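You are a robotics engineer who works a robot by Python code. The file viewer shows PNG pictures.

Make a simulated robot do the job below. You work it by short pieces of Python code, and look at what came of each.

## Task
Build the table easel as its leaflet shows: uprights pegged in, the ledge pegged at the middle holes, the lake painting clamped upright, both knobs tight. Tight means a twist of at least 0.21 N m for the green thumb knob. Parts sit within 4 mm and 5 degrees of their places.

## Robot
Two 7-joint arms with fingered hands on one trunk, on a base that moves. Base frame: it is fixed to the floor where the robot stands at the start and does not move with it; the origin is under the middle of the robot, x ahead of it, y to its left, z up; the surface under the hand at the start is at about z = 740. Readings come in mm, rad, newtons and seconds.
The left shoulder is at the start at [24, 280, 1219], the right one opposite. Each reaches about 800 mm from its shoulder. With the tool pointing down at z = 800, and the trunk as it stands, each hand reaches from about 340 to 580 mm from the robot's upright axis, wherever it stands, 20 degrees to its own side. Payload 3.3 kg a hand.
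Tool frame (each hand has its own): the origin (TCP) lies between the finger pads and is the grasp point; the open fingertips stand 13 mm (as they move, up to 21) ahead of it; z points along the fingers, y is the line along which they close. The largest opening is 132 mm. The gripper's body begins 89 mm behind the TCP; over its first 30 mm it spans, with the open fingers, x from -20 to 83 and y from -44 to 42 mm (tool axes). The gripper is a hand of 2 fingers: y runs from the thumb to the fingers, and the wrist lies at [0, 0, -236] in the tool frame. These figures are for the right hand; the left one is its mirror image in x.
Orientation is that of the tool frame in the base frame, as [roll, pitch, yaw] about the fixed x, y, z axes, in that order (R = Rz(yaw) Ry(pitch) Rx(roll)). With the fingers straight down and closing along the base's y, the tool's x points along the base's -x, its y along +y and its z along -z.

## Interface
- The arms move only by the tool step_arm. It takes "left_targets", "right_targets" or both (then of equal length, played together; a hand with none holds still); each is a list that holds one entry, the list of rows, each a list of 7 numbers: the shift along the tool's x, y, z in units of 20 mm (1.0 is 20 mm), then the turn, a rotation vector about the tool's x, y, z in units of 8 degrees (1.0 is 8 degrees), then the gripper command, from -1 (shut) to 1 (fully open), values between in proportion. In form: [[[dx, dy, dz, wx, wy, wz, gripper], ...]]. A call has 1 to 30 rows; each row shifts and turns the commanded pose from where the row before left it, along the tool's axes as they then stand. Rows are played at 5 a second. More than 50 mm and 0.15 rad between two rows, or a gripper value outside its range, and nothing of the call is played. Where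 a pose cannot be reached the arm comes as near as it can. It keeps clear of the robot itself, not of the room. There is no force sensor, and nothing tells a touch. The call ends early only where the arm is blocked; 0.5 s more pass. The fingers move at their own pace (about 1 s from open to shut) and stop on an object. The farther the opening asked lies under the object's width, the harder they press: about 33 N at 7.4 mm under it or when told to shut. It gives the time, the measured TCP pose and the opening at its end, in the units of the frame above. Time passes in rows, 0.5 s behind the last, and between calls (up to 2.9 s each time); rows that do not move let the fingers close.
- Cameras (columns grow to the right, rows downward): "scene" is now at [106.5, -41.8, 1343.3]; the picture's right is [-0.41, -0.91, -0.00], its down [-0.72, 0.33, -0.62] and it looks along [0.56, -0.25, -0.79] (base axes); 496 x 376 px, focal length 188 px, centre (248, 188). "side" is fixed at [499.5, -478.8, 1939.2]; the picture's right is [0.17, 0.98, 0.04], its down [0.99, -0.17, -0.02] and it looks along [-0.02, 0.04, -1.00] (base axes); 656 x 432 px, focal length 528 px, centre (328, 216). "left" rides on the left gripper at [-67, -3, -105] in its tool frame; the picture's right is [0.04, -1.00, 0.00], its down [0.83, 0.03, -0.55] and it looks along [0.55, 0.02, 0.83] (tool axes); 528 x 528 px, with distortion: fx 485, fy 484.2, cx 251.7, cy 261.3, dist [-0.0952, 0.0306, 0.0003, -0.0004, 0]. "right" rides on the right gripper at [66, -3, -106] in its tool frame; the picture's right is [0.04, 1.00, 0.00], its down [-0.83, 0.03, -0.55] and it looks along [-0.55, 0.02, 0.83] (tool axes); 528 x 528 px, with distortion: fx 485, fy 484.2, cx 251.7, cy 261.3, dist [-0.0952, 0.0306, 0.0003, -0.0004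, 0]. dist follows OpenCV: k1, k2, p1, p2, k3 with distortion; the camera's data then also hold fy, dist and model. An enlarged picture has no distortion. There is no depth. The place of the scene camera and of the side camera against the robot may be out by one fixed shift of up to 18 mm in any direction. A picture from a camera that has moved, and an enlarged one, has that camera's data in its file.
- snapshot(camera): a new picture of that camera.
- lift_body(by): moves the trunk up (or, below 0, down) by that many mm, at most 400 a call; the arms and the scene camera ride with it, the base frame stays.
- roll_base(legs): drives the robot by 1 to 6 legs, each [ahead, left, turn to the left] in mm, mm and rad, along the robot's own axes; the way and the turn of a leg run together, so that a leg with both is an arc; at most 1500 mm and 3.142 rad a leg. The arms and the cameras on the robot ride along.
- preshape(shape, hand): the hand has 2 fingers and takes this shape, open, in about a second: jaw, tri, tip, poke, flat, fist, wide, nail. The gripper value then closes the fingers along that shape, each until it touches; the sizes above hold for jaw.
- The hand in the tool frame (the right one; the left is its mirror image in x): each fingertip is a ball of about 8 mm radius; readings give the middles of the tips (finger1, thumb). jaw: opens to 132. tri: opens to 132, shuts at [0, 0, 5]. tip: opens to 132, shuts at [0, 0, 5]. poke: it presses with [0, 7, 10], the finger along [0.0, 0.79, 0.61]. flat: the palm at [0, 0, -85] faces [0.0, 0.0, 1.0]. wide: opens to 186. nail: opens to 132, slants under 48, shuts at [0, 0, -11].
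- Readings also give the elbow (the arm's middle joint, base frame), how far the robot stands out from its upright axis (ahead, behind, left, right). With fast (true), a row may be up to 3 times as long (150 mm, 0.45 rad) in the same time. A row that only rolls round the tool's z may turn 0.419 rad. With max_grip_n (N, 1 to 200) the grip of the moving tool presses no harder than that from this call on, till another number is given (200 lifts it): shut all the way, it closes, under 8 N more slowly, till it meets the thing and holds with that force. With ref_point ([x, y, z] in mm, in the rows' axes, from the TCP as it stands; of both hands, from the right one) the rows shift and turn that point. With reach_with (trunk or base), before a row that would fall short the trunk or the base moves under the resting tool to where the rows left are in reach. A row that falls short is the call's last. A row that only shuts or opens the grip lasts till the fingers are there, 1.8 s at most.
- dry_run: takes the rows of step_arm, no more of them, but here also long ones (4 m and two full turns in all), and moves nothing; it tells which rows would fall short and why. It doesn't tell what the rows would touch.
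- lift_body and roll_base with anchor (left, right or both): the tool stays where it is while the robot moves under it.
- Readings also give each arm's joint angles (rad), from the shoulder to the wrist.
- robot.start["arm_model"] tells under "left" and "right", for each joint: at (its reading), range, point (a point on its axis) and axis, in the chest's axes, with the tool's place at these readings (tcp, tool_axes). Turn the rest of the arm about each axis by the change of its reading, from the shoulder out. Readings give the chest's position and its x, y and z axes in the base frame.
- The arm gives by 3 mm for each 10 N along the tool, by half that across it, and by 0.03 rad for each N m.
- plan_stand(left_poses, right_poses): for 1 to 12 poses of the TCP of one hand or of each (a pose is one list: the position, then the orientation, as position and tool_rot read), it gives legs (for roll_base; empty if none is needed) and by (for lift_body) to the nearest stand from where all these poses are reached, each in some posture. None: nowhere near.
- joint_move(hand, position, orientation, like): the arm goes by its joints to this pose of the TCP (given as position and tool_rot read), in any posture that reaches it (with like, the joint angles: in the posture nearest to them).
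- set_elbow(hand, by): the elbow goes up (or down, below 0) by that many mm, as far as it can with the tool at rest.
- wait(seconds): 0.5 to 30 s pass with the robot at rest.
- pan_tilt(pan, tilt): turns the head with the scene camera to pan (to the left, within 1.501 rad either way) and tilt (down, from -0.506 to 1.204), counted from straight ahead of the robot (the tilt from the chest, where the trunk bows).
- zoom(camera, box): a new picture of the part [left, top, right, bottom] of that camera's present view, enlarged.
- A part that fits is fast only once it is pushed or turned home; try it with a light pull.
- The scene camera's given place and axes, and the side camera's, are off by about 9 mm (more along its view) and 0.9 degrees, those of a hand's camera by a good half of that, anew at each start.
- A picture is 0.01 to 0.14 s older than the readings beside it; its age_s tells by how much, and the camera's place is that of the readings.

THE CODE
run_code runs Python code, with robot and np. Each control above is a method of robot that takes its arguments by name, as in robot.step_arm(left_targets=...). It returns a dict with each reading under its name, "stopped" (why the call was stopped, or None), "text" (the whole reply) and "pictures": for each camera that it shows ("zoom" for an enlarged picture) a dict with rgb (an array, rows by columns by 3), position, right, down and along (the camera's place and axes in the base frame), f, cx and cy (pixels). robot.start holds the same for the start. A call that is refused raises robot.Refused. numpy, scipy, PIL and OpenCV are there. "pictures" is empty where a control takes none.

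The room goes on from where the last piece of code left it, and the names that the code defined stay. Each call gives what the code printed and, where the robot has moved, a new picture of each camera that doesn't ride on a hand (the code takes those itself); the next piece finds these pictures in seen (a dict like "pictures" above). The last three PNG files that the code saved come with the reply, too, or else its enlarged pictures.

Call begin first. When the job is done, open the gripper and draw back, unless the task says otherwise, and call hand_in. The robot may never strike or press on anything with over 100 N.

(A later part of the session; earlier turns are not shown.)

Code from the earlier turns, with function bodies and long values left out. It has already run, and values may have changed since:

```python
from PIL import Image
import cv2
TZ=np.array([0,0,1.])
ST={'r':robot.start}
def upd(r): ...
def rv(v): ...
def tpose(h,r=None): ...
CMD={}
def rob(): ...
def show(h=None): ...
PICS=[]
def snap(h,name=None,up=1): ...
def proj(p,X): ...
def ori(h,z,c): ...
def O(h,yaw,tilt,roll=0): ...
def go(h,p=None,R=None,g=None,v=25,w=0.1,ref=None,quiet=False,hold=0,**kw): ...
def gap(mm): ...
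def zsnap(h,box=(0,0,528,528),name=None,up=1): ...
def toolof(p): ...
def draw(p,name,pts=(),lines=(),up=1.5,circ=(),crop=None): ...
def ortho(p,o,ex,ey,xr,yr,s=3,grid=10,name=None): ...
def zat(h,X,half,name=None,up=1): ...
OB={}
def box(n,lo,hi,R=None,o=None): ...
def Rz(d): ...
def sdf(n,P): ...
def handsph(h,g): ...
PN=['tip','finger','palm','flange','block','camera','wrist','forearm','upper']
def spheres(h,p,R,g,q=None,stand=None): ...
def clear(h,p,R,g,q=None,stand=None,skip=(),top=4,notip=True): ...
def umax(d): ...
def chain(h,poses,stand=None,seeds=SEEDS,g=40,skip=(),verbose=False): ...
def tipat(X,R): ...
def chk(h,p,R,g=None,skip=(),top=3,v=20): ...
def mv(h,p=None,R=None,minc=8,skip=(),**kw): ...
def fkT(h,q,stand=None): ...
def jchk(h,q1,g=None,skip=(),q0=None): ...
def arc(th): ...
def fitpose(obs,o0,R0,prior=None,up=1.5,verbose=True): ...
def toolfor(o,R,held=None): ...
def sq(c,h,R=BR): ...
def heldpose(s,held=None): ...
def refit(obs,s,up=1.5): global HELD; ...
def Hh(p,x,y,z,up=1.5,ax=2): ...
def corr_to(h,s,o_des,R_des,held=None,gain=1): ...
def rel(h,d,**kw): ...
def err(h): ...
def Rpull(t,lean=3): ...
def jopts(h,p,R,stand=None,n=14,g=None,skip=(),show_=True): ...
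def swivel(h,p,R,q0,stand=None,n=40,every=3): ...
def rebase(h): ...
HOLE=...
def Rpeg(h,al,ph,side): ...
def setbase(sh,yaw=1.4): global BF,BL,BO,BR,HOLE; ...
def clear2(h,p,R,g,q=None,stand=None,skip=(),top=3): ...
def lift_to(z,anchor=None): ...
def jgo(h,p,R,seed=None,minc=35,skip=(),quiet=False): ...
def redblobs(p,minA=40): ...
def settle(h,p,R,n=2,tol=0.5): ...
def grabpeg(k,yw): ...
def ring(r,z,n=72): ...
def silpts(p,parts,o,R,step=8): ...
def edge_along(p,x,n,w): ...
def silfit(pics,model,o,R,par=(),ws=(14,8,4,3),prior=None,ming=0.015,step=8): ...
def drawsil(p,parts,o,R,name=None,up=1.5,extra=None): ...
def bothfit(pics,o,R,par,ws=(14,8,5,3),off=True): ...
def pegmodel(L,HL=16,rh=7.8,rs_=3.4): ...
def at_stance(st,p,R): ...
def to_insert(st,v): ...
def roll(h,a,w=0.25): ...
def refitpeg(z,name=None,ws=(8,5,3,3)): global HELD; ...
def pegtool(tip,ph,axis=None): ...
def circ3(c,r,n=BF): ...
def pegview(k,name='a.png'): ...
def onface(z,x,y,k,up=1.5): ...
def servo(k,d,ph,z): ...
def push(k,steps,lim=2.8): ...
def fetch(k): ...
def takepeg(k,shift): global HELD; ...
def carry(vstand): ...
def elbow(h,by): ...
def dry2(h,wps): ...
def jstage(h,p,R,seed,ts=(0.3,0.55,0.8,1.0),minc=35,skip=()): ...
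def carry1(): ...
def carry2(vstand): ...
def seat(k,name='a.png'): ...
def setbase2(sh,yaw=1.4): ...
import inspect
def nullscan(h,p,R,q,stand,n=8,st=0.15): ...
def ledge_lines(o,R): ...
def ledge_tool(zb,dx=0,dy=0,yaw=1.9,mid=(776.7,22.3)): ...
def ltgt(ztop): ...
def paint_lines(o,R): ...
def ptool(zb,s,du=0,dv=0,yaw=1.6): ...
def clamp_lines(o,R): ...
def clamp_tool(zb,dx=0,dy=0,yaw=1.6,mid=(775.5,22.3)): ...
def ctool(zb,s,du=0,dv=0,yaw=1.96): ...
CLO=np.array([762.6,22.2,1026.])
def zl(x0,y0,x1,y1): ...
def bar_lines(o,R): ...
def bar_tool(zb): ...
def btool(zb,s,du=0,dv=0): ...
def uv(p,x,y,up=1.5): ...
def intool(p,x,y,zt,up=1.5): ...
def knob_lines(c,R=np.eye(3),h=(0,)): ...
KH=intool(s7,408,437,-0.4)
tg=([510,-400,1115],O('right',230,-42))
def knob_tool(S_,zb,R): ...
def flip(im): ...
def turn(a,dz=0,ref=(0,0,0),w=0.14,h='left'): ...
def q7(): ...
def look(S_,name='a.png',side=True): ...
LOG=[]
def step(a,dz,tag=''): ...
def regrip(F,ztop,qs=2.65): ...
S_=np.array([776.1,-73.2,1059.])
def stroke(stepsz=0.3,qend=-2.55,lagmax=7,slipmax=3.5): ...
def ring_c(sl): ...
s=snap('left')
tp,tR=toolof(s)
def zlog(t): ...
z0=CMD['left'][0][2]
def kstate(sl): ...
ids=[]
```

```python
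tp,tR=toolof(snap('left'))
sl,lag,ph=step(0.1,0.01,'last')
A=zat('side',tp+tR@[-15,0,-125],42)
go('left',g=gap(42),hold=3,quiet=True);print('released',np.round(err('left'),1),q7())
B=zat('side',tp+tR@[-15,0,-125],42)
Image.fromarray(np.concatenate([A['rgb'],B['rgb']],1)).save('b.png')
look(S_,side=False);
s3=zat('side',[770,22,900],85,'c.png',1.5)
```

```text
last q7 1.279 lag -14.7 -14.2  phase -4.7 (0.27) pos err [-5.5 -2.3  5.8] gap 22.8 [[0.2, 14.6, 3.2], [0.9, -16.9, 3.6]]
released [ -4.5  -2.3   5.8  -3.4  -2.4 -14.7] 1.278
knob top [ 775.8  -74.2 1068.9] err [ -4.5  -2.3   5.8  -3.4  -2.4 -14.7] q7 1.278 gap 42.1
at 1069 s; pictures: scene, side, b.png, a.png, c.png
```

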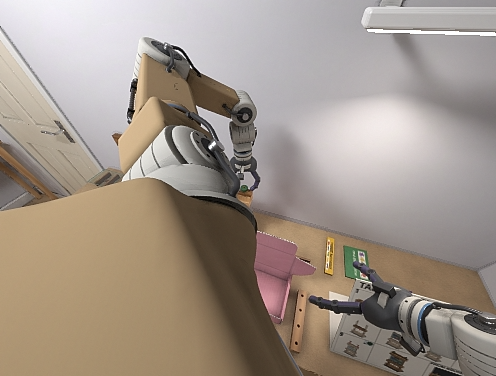

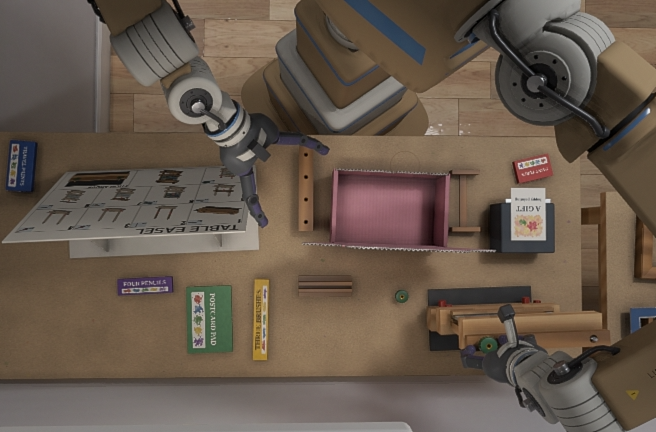

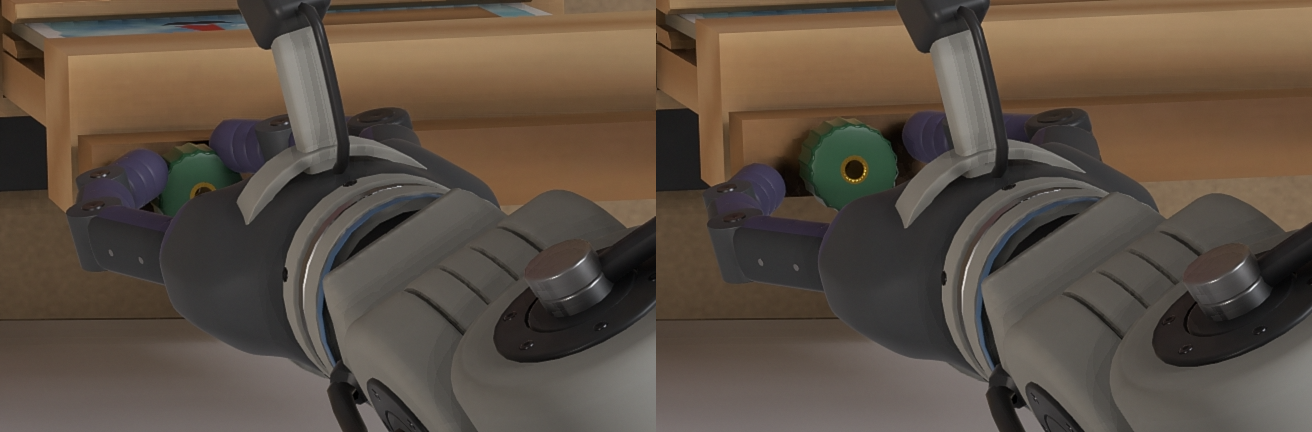

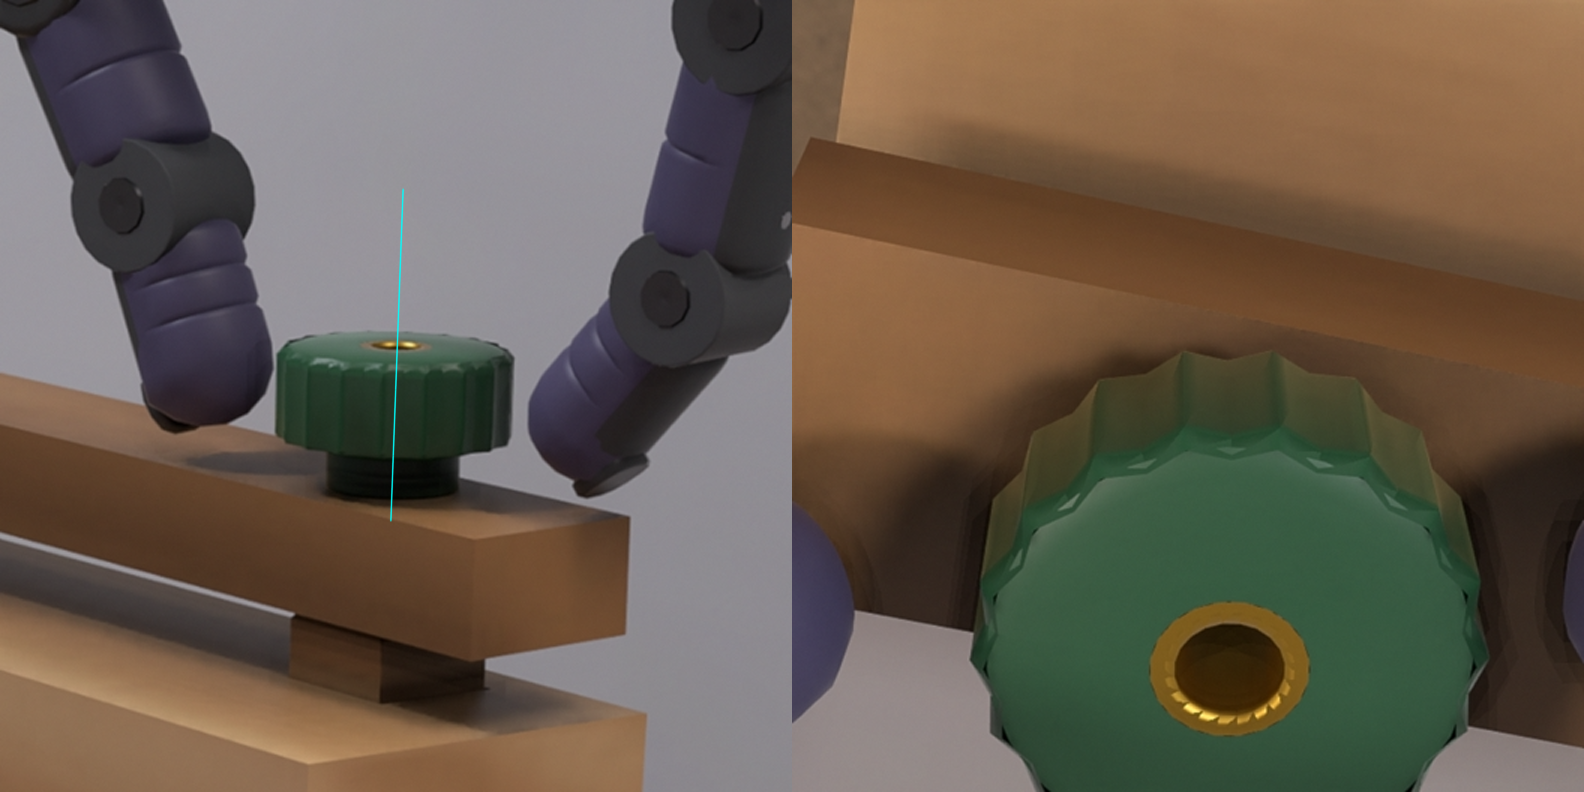

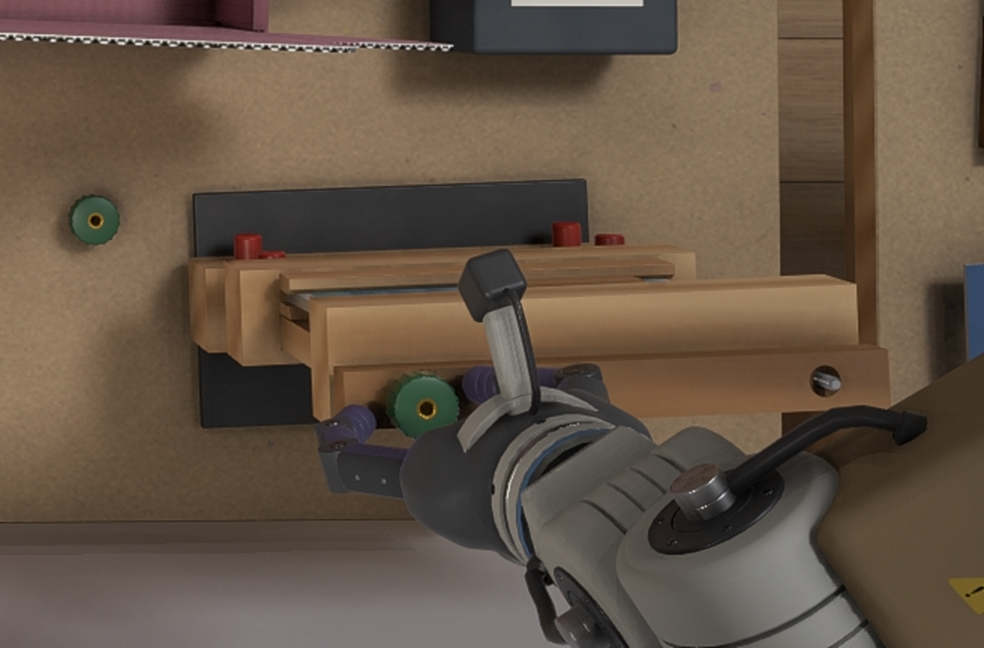

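```python
rel('left',[0,0,40],v=10,quiet=True)
mv('left',[765,-170,1115],O('left',180,0),v=20,quiet=True)
sa=zat('side',[765,118,825],26,'a.png',1.5);sb=zat('side',[770,-72,825],26,'b.png',1.5);sc_=zat('side',[770,22,900],85,'c.png',1.5)
print(HOLE)
```

```text
{'bL': array([750.8, 116.6, 774. ]), 'bR': array([755.4, -73.4, 774. ]), 'uL': array([765.8, 117. , 830. ]), 'uR': array([770.4, -73. , 830. ])}
at 1072 s; pictures: scene, side, a.png, b.png, c.png
```

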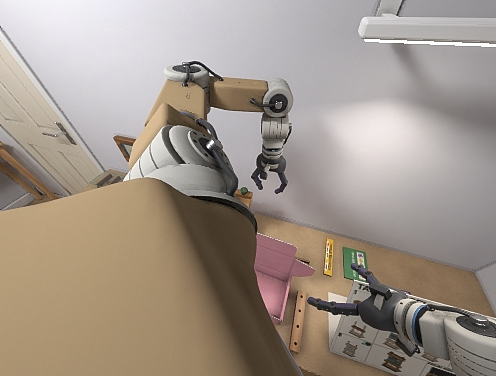

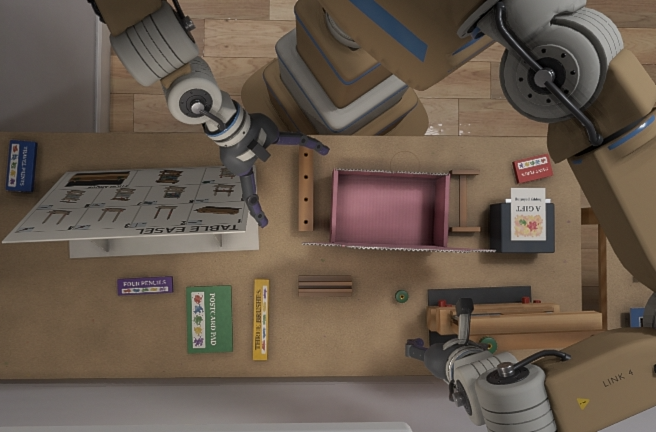

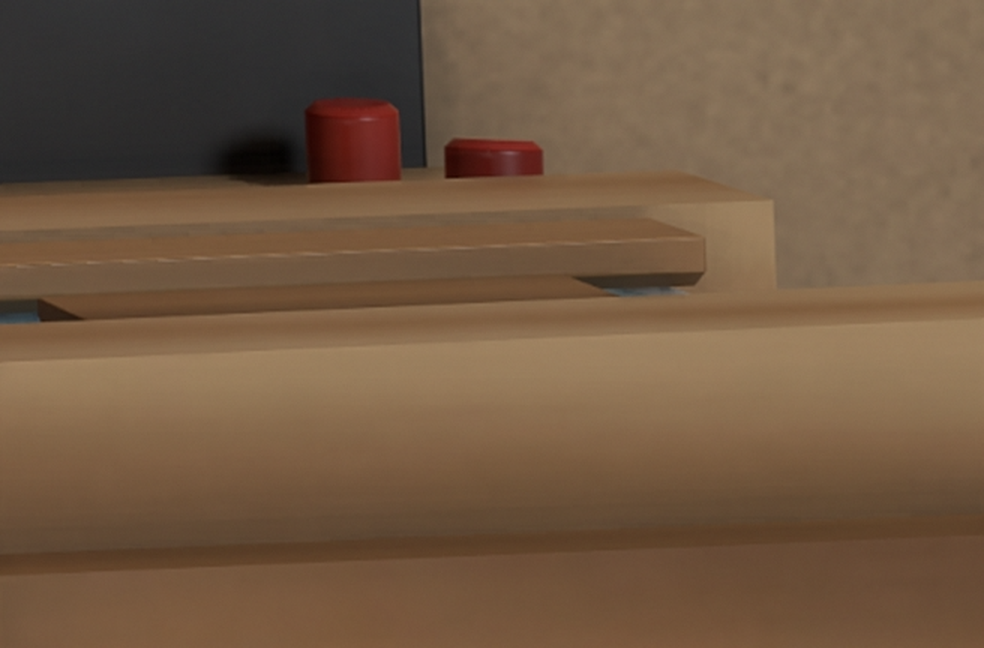

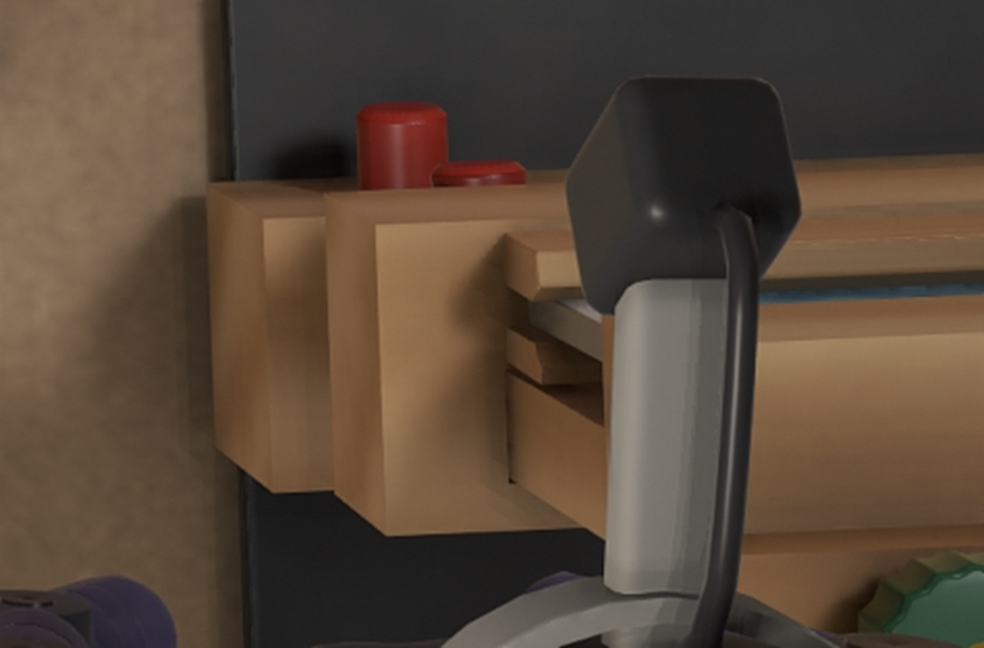

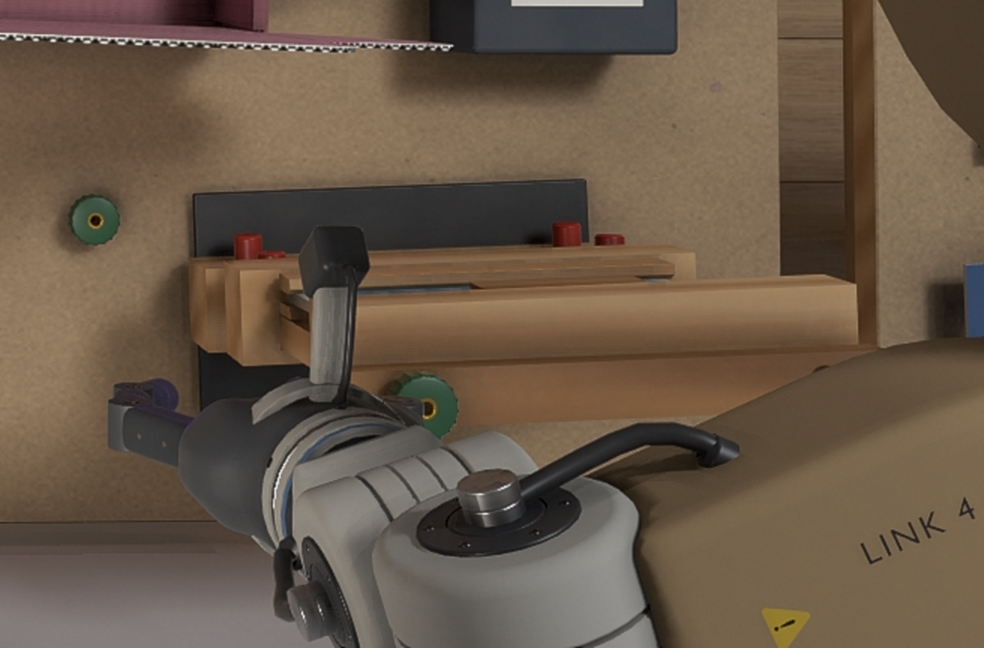

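```python
print('now: bL',Hh(sa,352,103,774+4),'uL',Hh(sa,494,142,830+4),'bR',Hh(sb,402,107,774+4),'uR',Hh(sb,478,164,830+4))
ids=[p['id'] for p in PICS[268:] if p['hand']=='side']
rows=[]
for i in ids:
    p=PICS[i];ims=[]
    q=proj(p,[[800,-73,830],[745,-73,830]]);H_,W_=p['rgb'].shape[:2]
    if not((q[:,0]>0).all() and (q[:,0]<W_).all() and (q[:,1]>0).all() and (q[:,1]<H_).all()): continue
    im=ortho(p,[0,0,830],[0,1,0],[1,0,0],(-92,-58),(728,822),s=3,grid=0);im=im.copy()
    for u0 in(740,750,800,810): cv2.line(im,(0,int((u0-728)*3)),(8,int((u0-728)*3)),(0,255,255),1)
    cv2.putText(im,str(i),(20,12),0,0.45,(255,255,255),1);rows.append(im)
print(len(rows))
while len(rows)%14: rows.append(np.zeros_like(rows[0]))
Image.fromarray(np.concatenate([np.concatenate(rows[i:i+14],1) for i in range(0,len(rows),14)])).save('a.png')
```

```text
now: bL [733.  113.6 778. ] uL [732.6 114.6 834. ] bR [739.2 -75.2 778. ] uR [741.4 -76.8 834. ]
26
at 1072 s; pictures: a.png
```

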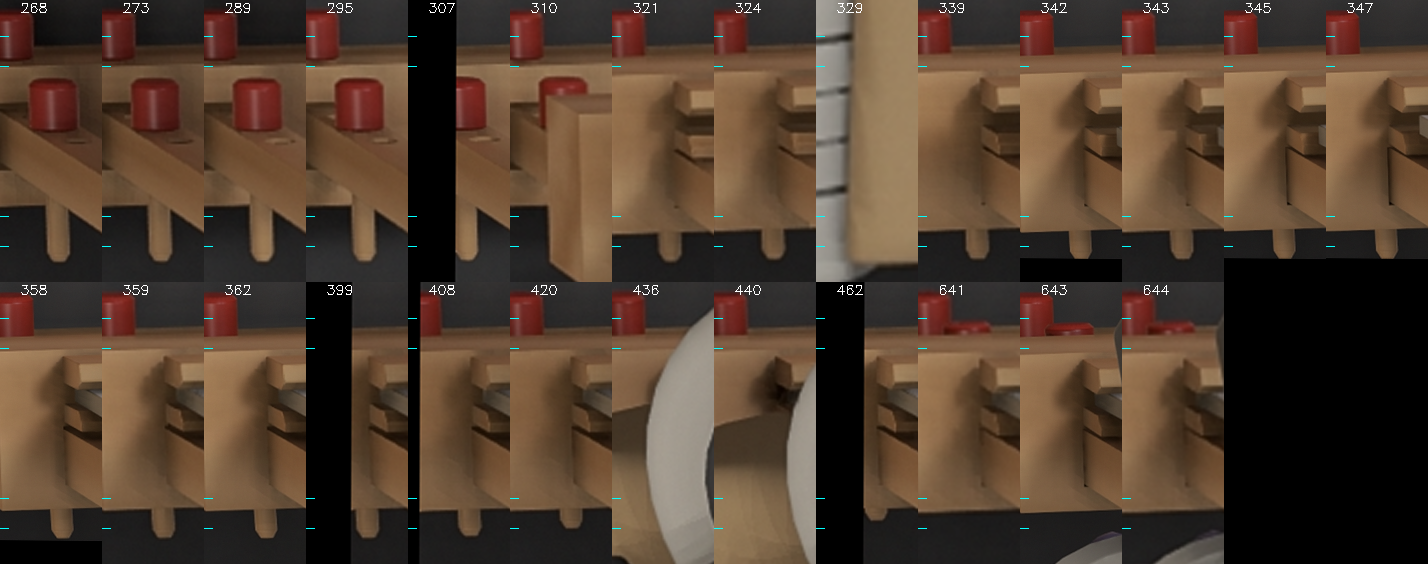

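```python
ROBS=tg
mv('right',[260,-700,1310],O('right',180,-12),minc=25,quiet=True)
box('knobR',[-15,-15,0],[15,15,19],None,[776,-73.3,1049.5])
KB=np.array([732.4,-161.3,752.]);u_,v_,d_=rob();q0=np.array(ST['r']['left_joint angles'])
for yw,tl in ((225,-10),(240,-10),(260,-10)):
    R_=O('left',yw,tl);ps=[(tipat(KB,R_)+[0,-20,200],R_),(tipat(KB,R_),R_)]
    b=chain('left',ps,stand=(u_,v_,d_,1330),seeds=[q0],g=42,skip=('knobB',))
    print(yw,tl,round(b[1],2),np.round(b[3][-1],2).tolist(),clear('left',*ps[1],42,b[3][-1],(u_,v_,d_,1330),skip=('knobB','table'),top=3))
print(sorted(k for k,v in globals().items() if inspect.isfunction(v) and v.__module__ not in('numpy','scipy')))
```

```text
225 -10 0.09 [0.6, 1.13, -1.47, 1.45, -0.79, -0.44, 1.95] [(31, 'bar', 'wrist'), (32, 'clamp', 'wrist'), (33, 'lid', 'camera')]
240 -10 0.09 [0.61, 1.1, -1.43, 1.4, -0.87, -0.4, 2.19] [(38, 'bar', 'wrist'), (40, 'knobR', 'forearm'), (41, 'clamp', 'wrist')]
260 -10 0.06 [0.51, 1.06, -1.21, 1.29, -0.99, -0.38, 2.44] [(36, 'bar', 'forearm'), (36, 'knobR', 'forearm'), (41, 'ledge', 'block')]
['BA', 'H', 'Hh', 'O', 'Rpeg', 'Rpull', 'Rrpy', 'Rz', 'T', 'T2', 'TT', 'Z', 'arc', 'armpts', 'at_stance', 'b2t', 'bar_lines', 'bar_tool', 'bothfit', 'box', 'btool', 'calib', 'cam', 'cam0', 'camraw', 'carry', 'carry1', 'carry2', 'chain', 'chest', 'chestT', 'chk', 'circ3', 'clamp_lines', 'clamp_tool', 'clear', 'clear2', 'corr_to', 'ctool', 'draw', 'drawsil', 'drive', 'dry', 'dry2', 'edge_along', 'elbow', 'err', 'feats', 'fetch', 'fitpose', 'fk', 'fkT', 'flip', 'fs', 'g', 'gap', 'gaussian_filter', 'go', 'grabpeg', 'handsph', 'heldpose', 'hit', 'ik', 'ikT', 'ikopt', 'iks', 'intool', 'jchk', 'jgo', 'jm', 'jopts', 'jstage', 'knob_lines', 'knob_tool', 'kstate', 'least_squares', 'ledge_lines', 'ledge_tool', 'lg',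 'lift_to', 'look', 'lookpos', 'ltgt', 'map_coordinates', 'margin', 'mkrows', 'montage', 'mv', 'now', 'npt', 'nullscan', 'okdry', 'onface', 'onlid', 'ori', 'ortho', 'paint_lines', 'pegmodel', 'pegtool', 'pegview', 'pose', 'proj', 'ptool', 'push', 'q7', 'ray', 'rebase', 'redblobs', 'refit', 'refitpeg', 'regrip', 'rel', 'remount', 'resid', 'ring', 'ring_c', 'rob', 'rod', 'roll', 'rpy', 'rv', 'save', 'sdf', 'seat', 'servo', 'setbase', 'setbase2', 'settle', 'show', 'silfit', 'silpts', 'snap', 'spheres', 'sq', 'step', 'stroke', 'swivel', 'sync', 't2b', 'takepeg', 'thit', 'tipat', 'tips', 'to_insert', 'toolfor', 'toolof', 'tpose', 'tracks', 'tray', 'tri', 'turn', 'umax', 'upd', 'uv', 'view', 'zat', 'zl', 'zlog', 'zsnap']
at 1076 s; pictures: scene, side
```

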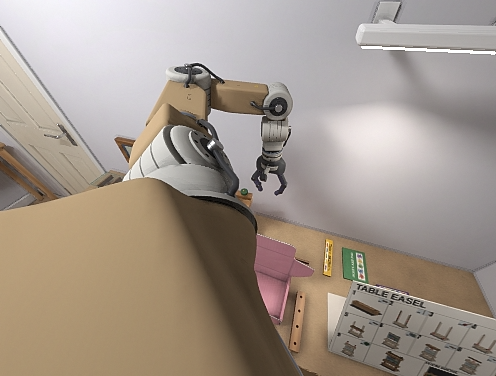

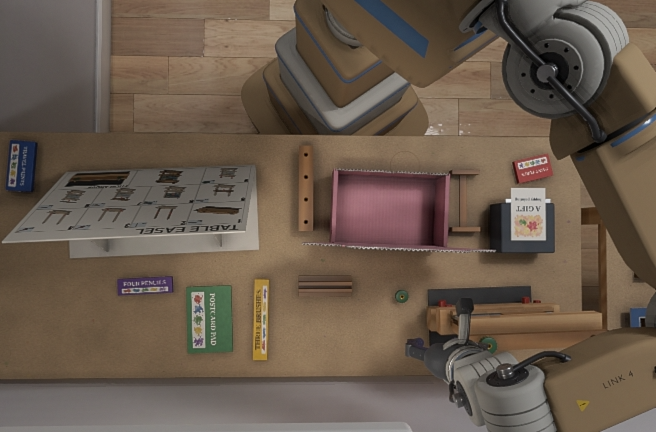

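```python
Rb=O('left',240,-8);rebase('left')
mv('left',[750,-230,1090],O('left',210,-4),quiet=True)
mv('left',[738,-200,880],Rb,quiet=True)
lift_to(1340,anchor='left');rebase('left');show('left')
kt=tipat(KB+[0,0,0.5],Rb)
mv('left',kt+[0,0,26],Rb,quiet=True,minc=5)
s=settle('left',kt+[0,0,26],Rb,n=2)
s1=zat('left',KB+[0,0,6],80);draw(s1,'a.png',lines=knob_lines(np.r_[KB[:2],758.5]),up=1.5);print(chk('left',kt,Rb,top=5))
```

```text
left [ 738.3 -197.4  879.3] z [0.07, 0.12, -0.99] y [0.87, -0.5, -0.0] gap 42.1  err [ 0.3  0.9 -0.3] rot(mrad) [0.9 0.1 0.9] 
   q [0.78, 1.26, -1.24, 1.72, -1.27, -0.38, 2.4] elb [ 688.6  -52.3 1266.2]
robot [ 179.3 -278.4  -55.1] chest z 1340.4 t 1082.8 stopped None
[(2, 'knobB', 'tip'), (12, 'table', 'finger'), (26, 'bar', 'wrist'), (31, 'clamp', 'wrist'), (35, 'knobR', 'forearm')]
at 1086 s; pictures: scene, side, a.png
```

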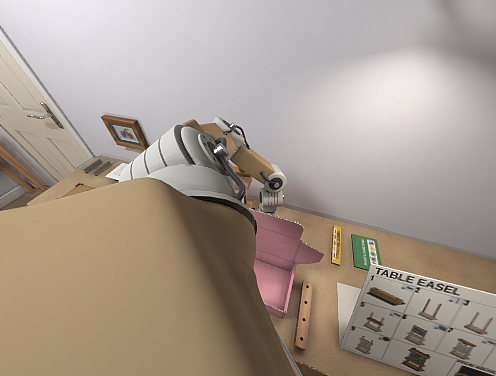

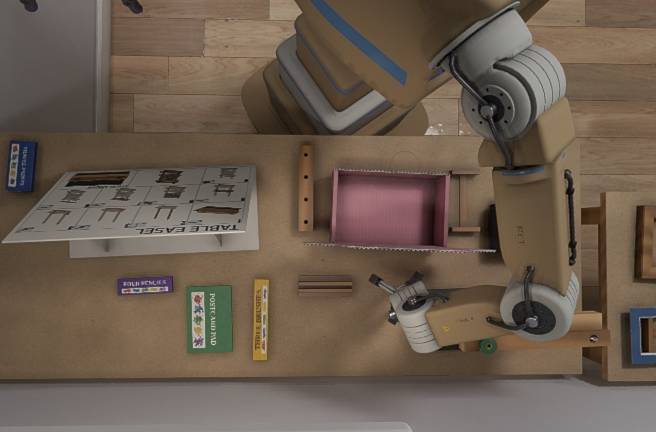

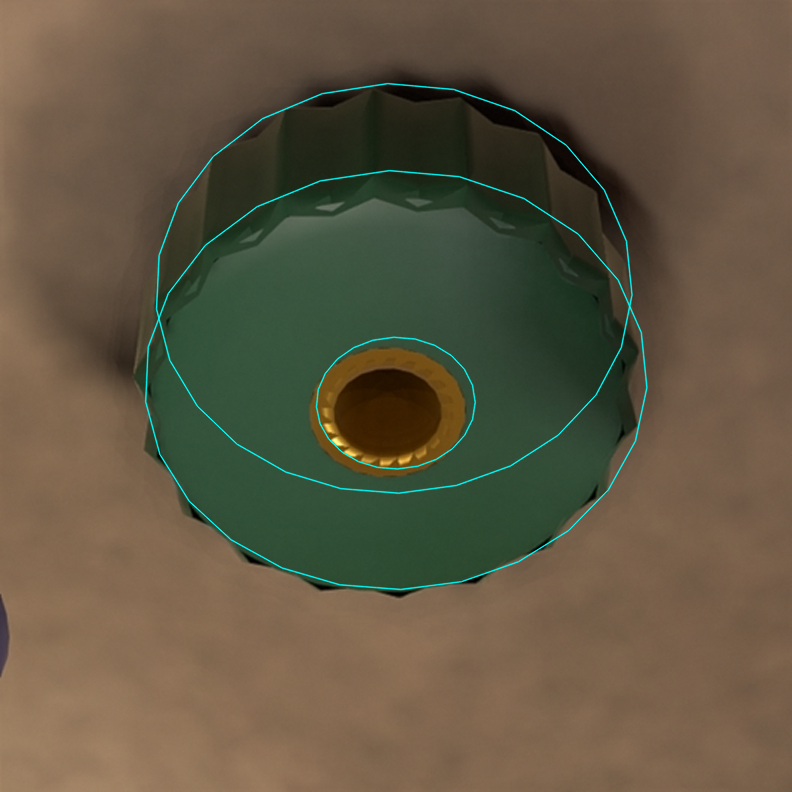

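```python
K=Hh(s1,388,412,758.5);print(K)
rel('left',np.r_[(K-KB)[:2],-14],v=8,quiet=True);rel('left',[0,0,-12],v=5,quiet=True)
s=snap('left');zp=toolof(s)[0][2];print(toolof(s)[0],err('left'))
go('left',g=-1,hold=5,max_grip_n=12,quiet=True);print(ST['r']['left_finger_gap'])
del OB['knobB']
rel('left',[0,0,16],v=5,quiet=True)
sA=zsnap('left',(170,160,350,340))
mv('left',CMD['left'][0]+np.r_[np.array([775,-270])-K[:2],0],v=15,quiet=True)
rel('left',[0,0,-12],v=4,quiet=True)
for k in range(4):
    s=snap('left');dz=toolof(s)[0][2]-zp;print(dz,err('left')[2])
    if dz<0.3: break
    rel('left',[0,0,-min(2,dz+0.3)],quiet=True)
go('left',g=gap(42),hold=3,quiet=True)
rel('left',[0,0,30],v=8,quiet=True)
KB=np.array([775,-270,752.]);box('knobB',[-15,-15,0],[15,15,19],None,[775,-270,740])
sB=zat('left',KB+[0,0,6],80)
Image.fromarray(np.concatenate([sA['rgb'],draw(sB,None,lines=knob_lines(np.r_[KB[:2],758.5]),up=1)],1)).save('a.png')
```

```text
[ 733.  -161.   758.5]
[ 733.3 -162.4  758.2] [ 0.7 -0.8 -1.3  6.3 -0.3 -0.7]
25.7
2.5631550090387236 -2.559999469589002
0.24538738638830182 -2.3599994695889563
at 1097 s; pictures: scene, side, a.png
```

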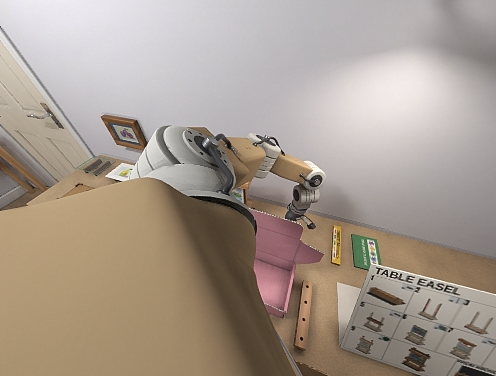

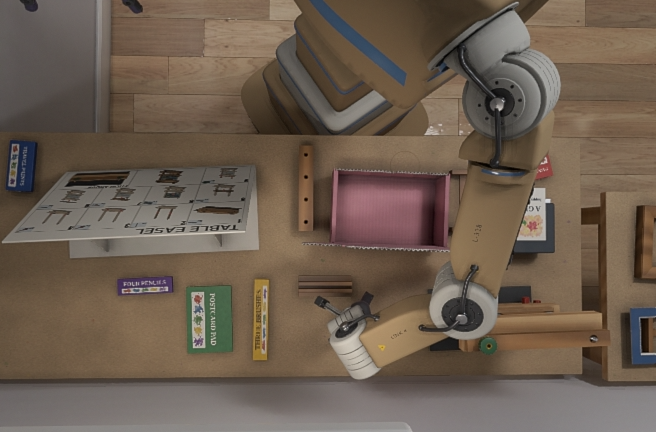

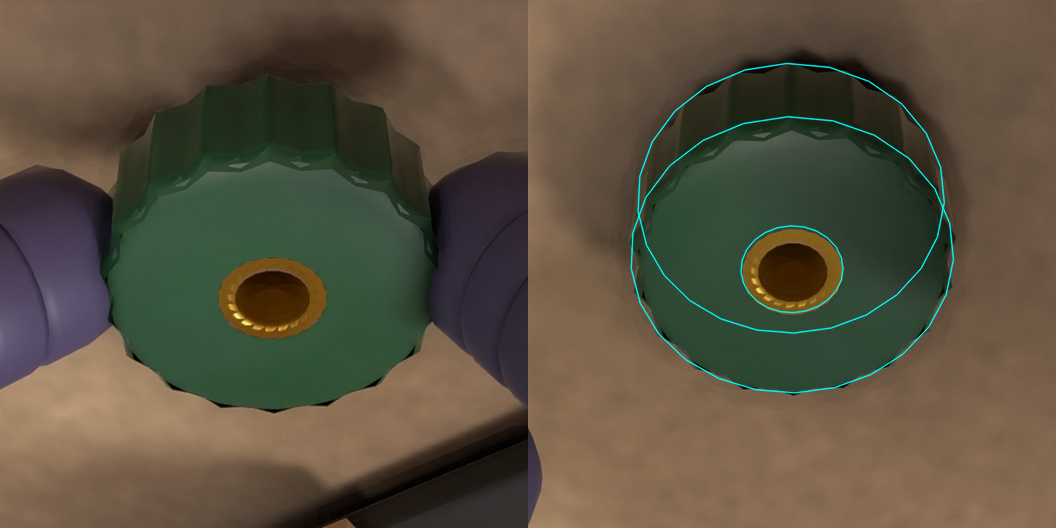

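```python
mv('left',[770,-270,930],O('left',180,0),quiet=True)
lift_to(1470);rebase('left');rebase('right')
mv('left',[740,-230,1115],O('left',130,-8),quiet=True)
mv('right',*ROBS,minc=25,quiet=True)
ims=[]
for sh in ('flat','poke'):
    r=upd(robot.preshape(shape=sh,hand='left'));print(sh,r['left_fingertips'],r['left_finger_gap'])
    s=snap('left');tp,tR=toolof(s);pr=zat('right',tp-55*tR[:,2],140)
    im=ortho(pr,tp,tR[:,1],tR[:,2],(-100,100),(-150,40),s=4,grid=10);ims.append(im)
Image.fromarray(np.concatenate(ims,1)).save('a.png')
```

```text
flat [[0.4, 30.6, 16.8], [-0.6, 21.7, 1.7]] 0.2
poke [[0.2, 10.2, -32.2], [-0.5, -0.2, 5.7]] 0.2
at 1110 s; pictures: scene, side, a.png
```

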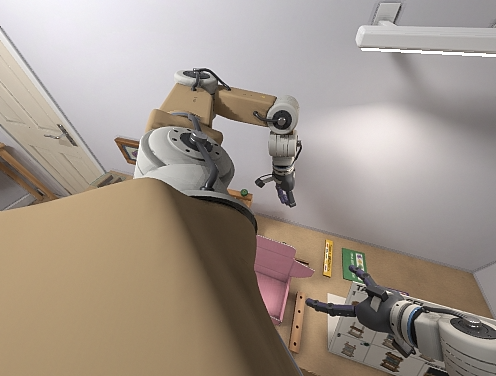

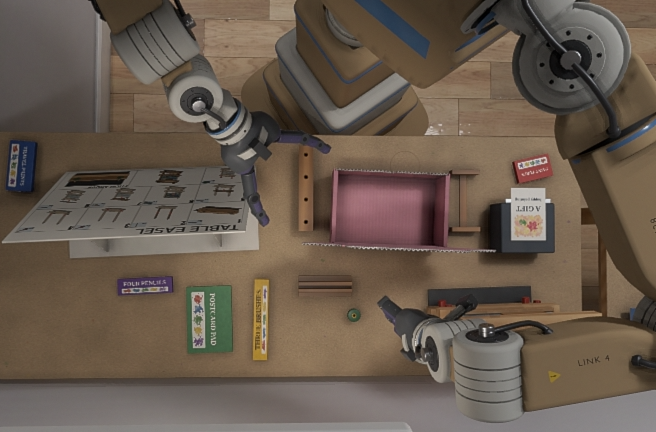

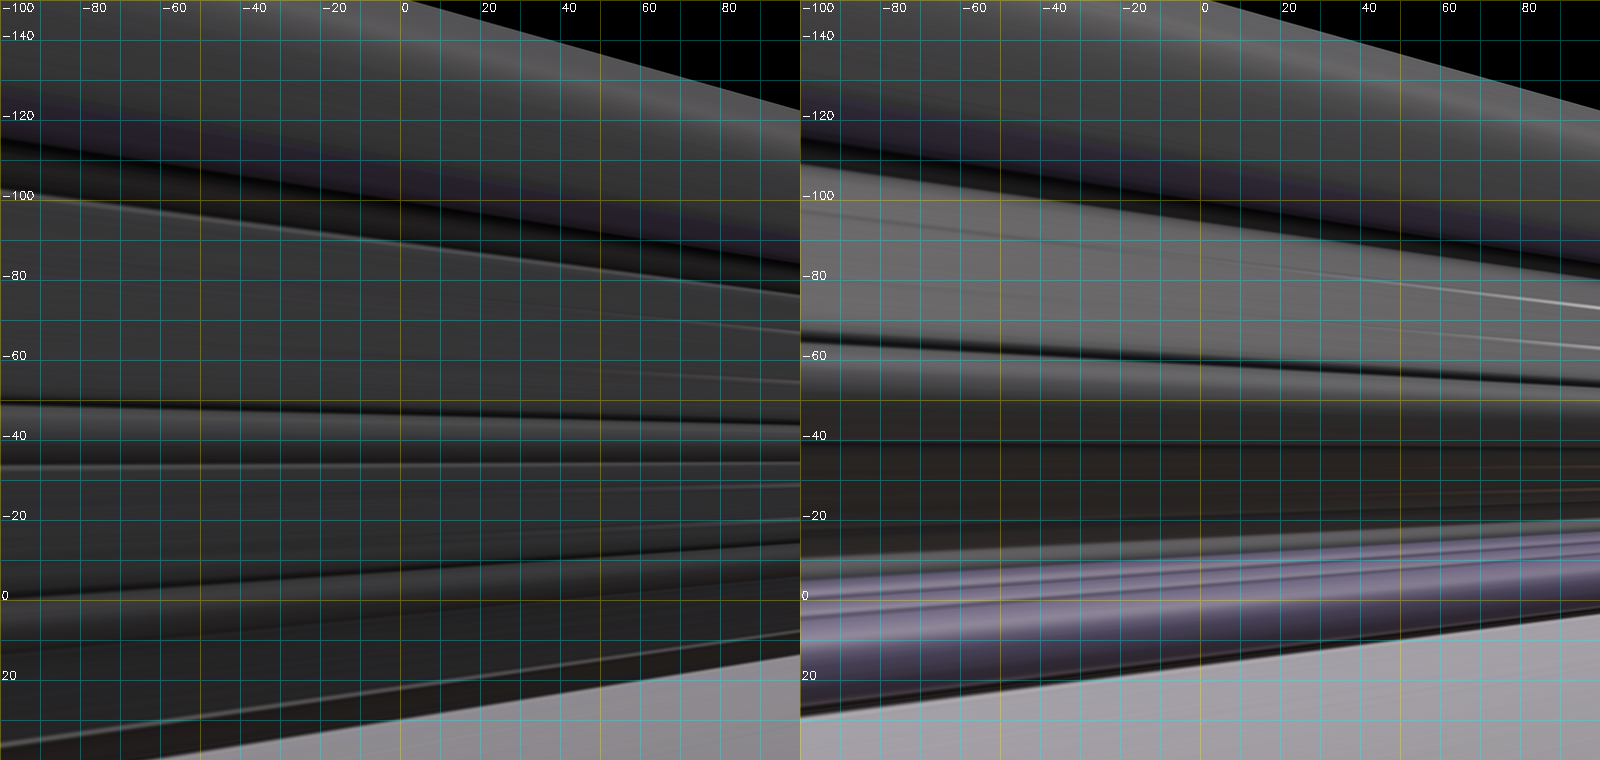

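```python
mv('left',[740,-230,1115],O('left',40,0),quiet=True)
ims=[]
for sh in ('poke','flat'):
    r=upd(robot.preshape(shape=sh,hand='left'));print(sh,r['left_fingertips'],r['left_finger_gap'],r['left_shape'])
    s=snap('left');tp,tR=toolof(s);pr=zat('right',tp-55*tR[:,2],170)
    im=ortho(pr,tp,tR[:,1],tR[:,2],(-100,100),(-150,40),s=4,grid=10);ims.append(im)
Image.fromarray(np.concatenate(ims,1)).save('a.png')
```

```text
poke [[0.3, 11.2, -33.1], [-0.4, -0.3, 4.9]] 0.2 poke
flat [[-0.1, 31.2, 15.6], [0.6, 22.3, 1.7]] 0.2 flat
at 1116 s; pictures: scene, side, a.png
```

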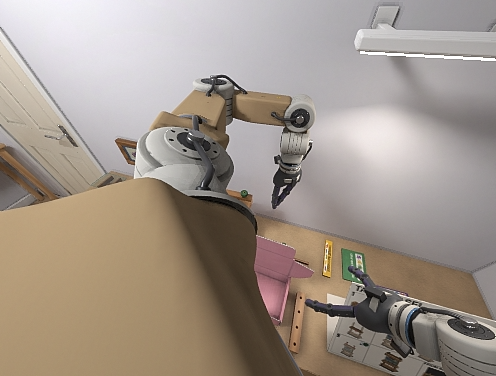

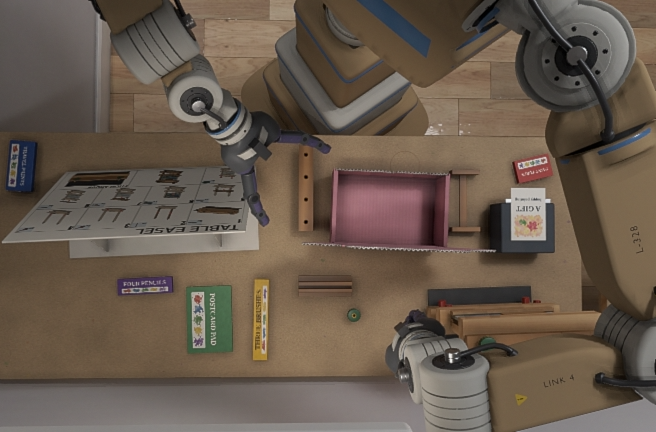

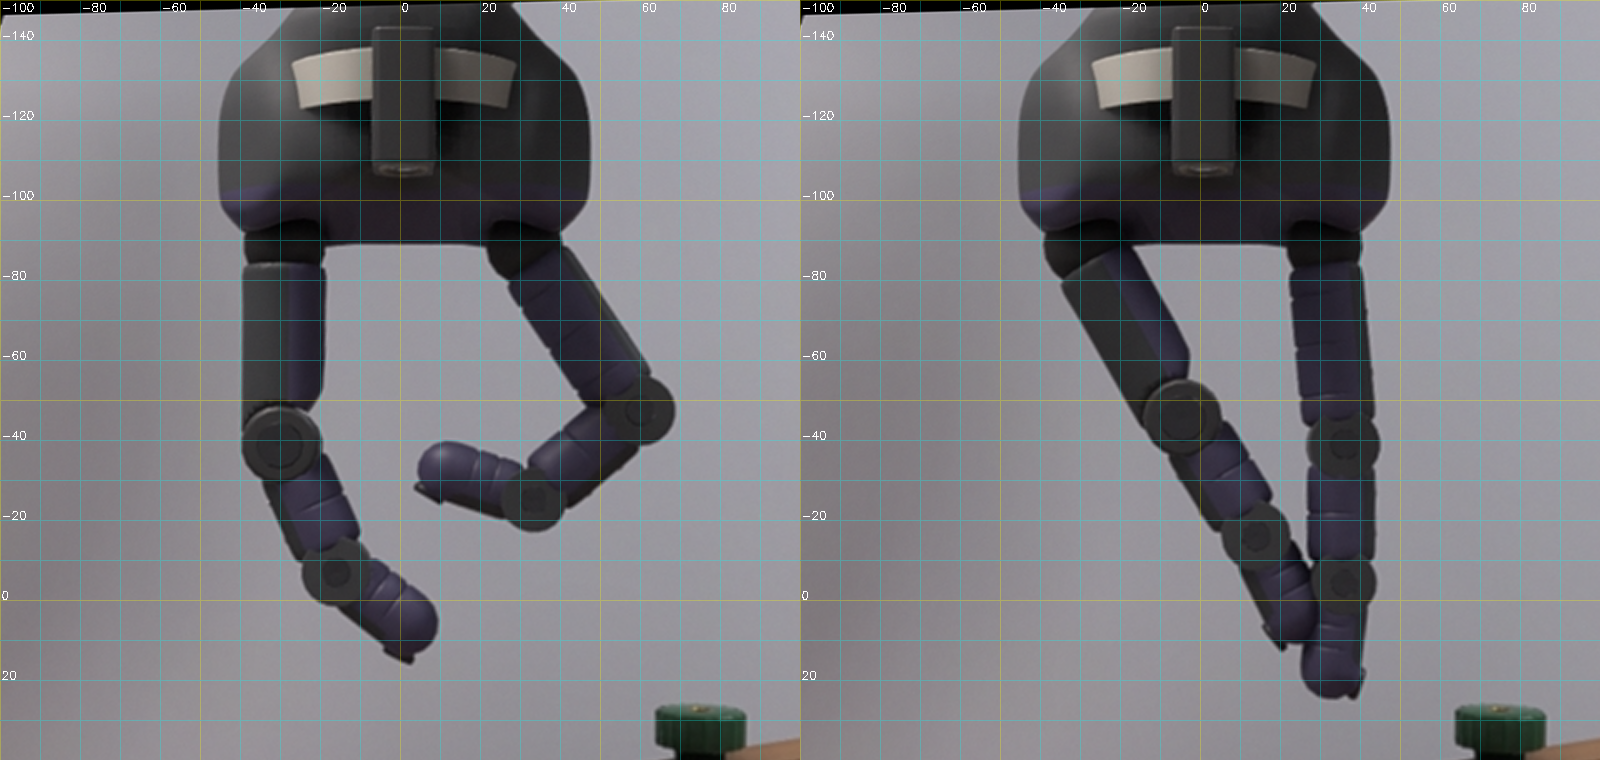

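```python
_hs=handsph
SHP={'poke':[[(-0.3,5.2,7.7),(-16,-7,8),(-30,-38.5,9),(-29,-86,11)],[(11.5,-33,7.7),(33.5,-25.5,8),(60,-47.5,9),(30,-86,11)]],
     'flat':[[(31.5,15.8,7.7),(35.5,-4.5,8),(35.5,-39,9),(30,-86,11)],[(22,1.7,7.7),(13.5,-16,8),(-4.5,-45.5,9),(-29,-86,11)]]}
MODE={'left':'jaw','right':'jaw'}
def handsph(h,g):
    S0=_hs(h,g)
    if MODE[h]=='jaw': return S0
    out=[]
    for f,ch in enumerate(SHP[MODE[h]]):
        for j,(a,b) in enumerate(zip(ch[:-1],ch[1:])):
            for t in np.linspace(0,1,7)[:-1]:
                y,z,r=np.array(a)*(1-t)+np.array(b)*t
                if j and t==0: r+=2.5
                out.append((0,y,z,r,0 if(f==0 and j==0) else 1))
    return np.r_[out,S0[S0[:,4]>=2]]
# easel as it stands now (leaning forward a little)
box('ledge',[-25.6,-125,-31.5],[25.6,125,0],Rz(1.7),[767.3,21.8,868]);box('ledger',[-25.6,-104,0],[-1.8,104,21],Rz(1.7),[767.3,21.8,868])
box('painting',[-3,-100,-129],[3,100,0],Rz(1.7),[754,22,997]);box('jaw',[-28,-40,-48],[-5,40,-28],Rz(1.9),CLO)
OB.pop('pegs',None);box('pegs',[398,-395,740],[586,-364,760])
def lfront(v): return 767.3-25.6-(v-21.8)*np.tan(np.radians(1.7))
def hand_R(az,th,ro):
    a=np.radians(az);t=np.radians(th);z=np.array([np.sin(t)*np.cos(a),-np.sin(t)*np.sin(a),-np.cos(t)]);return ori('left',z,TZ)@rv([0,0,np.radians(ro)])
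def score(mode,X,R):
    MODE['left']=mode;tip=np.array([0,*SHP[mode][0][0][:2]]);p=X-R@tip
    P,r,k=spheres('left',p,R,0);P=np.r_[P,[p-R[:,2]*291]];r=np.r_[r,58];k=np.r_[k,6];best=(1e9,)
    for n in('ledge','ledger','painting','clamp','jaw','bar','lid','gift','card','base','pbox','pegbL','pegbR','table','knobR','table2'):
        d=sdf(n,P)-r;d=np.where(k==0,d*4,np.where(k==1,d*2,d));i=d.argmin();best=min(best,(d[i],n,PN[k[i]]))
    return best
RES={}
for nm,v0 in(('R',-73.5),('L',116.5)):
    X=np.array([lfront(v0)+3,v0,824.5])
    for mode in('poke','flat'):
        res=[(score(mode,X,hand_R(az,th,ro)),az,th,ro) for az in range(-45,61,15) for th in range(25,76,10) for ro in range(-180,180,20)]
        res.sort(key=lambda x:-x[0][0]);RES[nm,mode]=res;print(nm,mode);[print('   ',round(x[0][0],1),x[0][1:],x[1:]) for x in res[:6]]
MODE['left']='flat'
```

```text
R poke
    14.5 ('gift', 'camera') (60, 75, 120)
    14.0 ('ledger', 'block') (60, 65, 120)
    11.0 ('ledge', 'finger') (45, 65, 140)
    10.8 ('lid', 'camera') (45, 75, 120)
    9.8 ('lid', 'palm') (45, 75, 140)
    7.5 ('ledge', 'tip') (45, 75, -20)
R flat
    6.6 ('lid', 'palm') (30, 75, 160)
    0.2 ('lid', 'palm') (30, 65, 160)
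    -0.1 ('gift', 'palm') (30, 75, 140)
    -0.4 ('gift', 'camera') (45, 75, 140)
    -0.6 ('ledge', 'tip') (45, 65, 140)
    -0.7 ('lid', 'palm') (30, 65, 140)
L poke
    17.2 ('ledge', 'tip') (60, 65, 120)
    16.2 ('ledge', 'finger') (-30, 65, 60)
    15.8 ('ledge', 'finger') (-15, 65, 40)
    12.4 ('ledge', 'finger') (-30, 65, 40)
    11.0 ('ledge', 'finger') (60, 65, 140)
    10.9 ('ledge', 'finger') (30, 75, 0)
L flat
    10.4 ('ledge', 'finger') (15, 75, -20)
    7.9 ('ledge', 'finger') (30, 75, -20)
    7.4 ('ledge', 'tip') (0, 65, 0)
    7.3 ('ledge', 'finger') (30, 75, -40)
    7.2 ('ledge', 'finger') (0, 75, -20)
    6.5 ('ledge', 'finger') (15, 65, -20)
at 1116 s; pictures: none, as the robot has not moved
```

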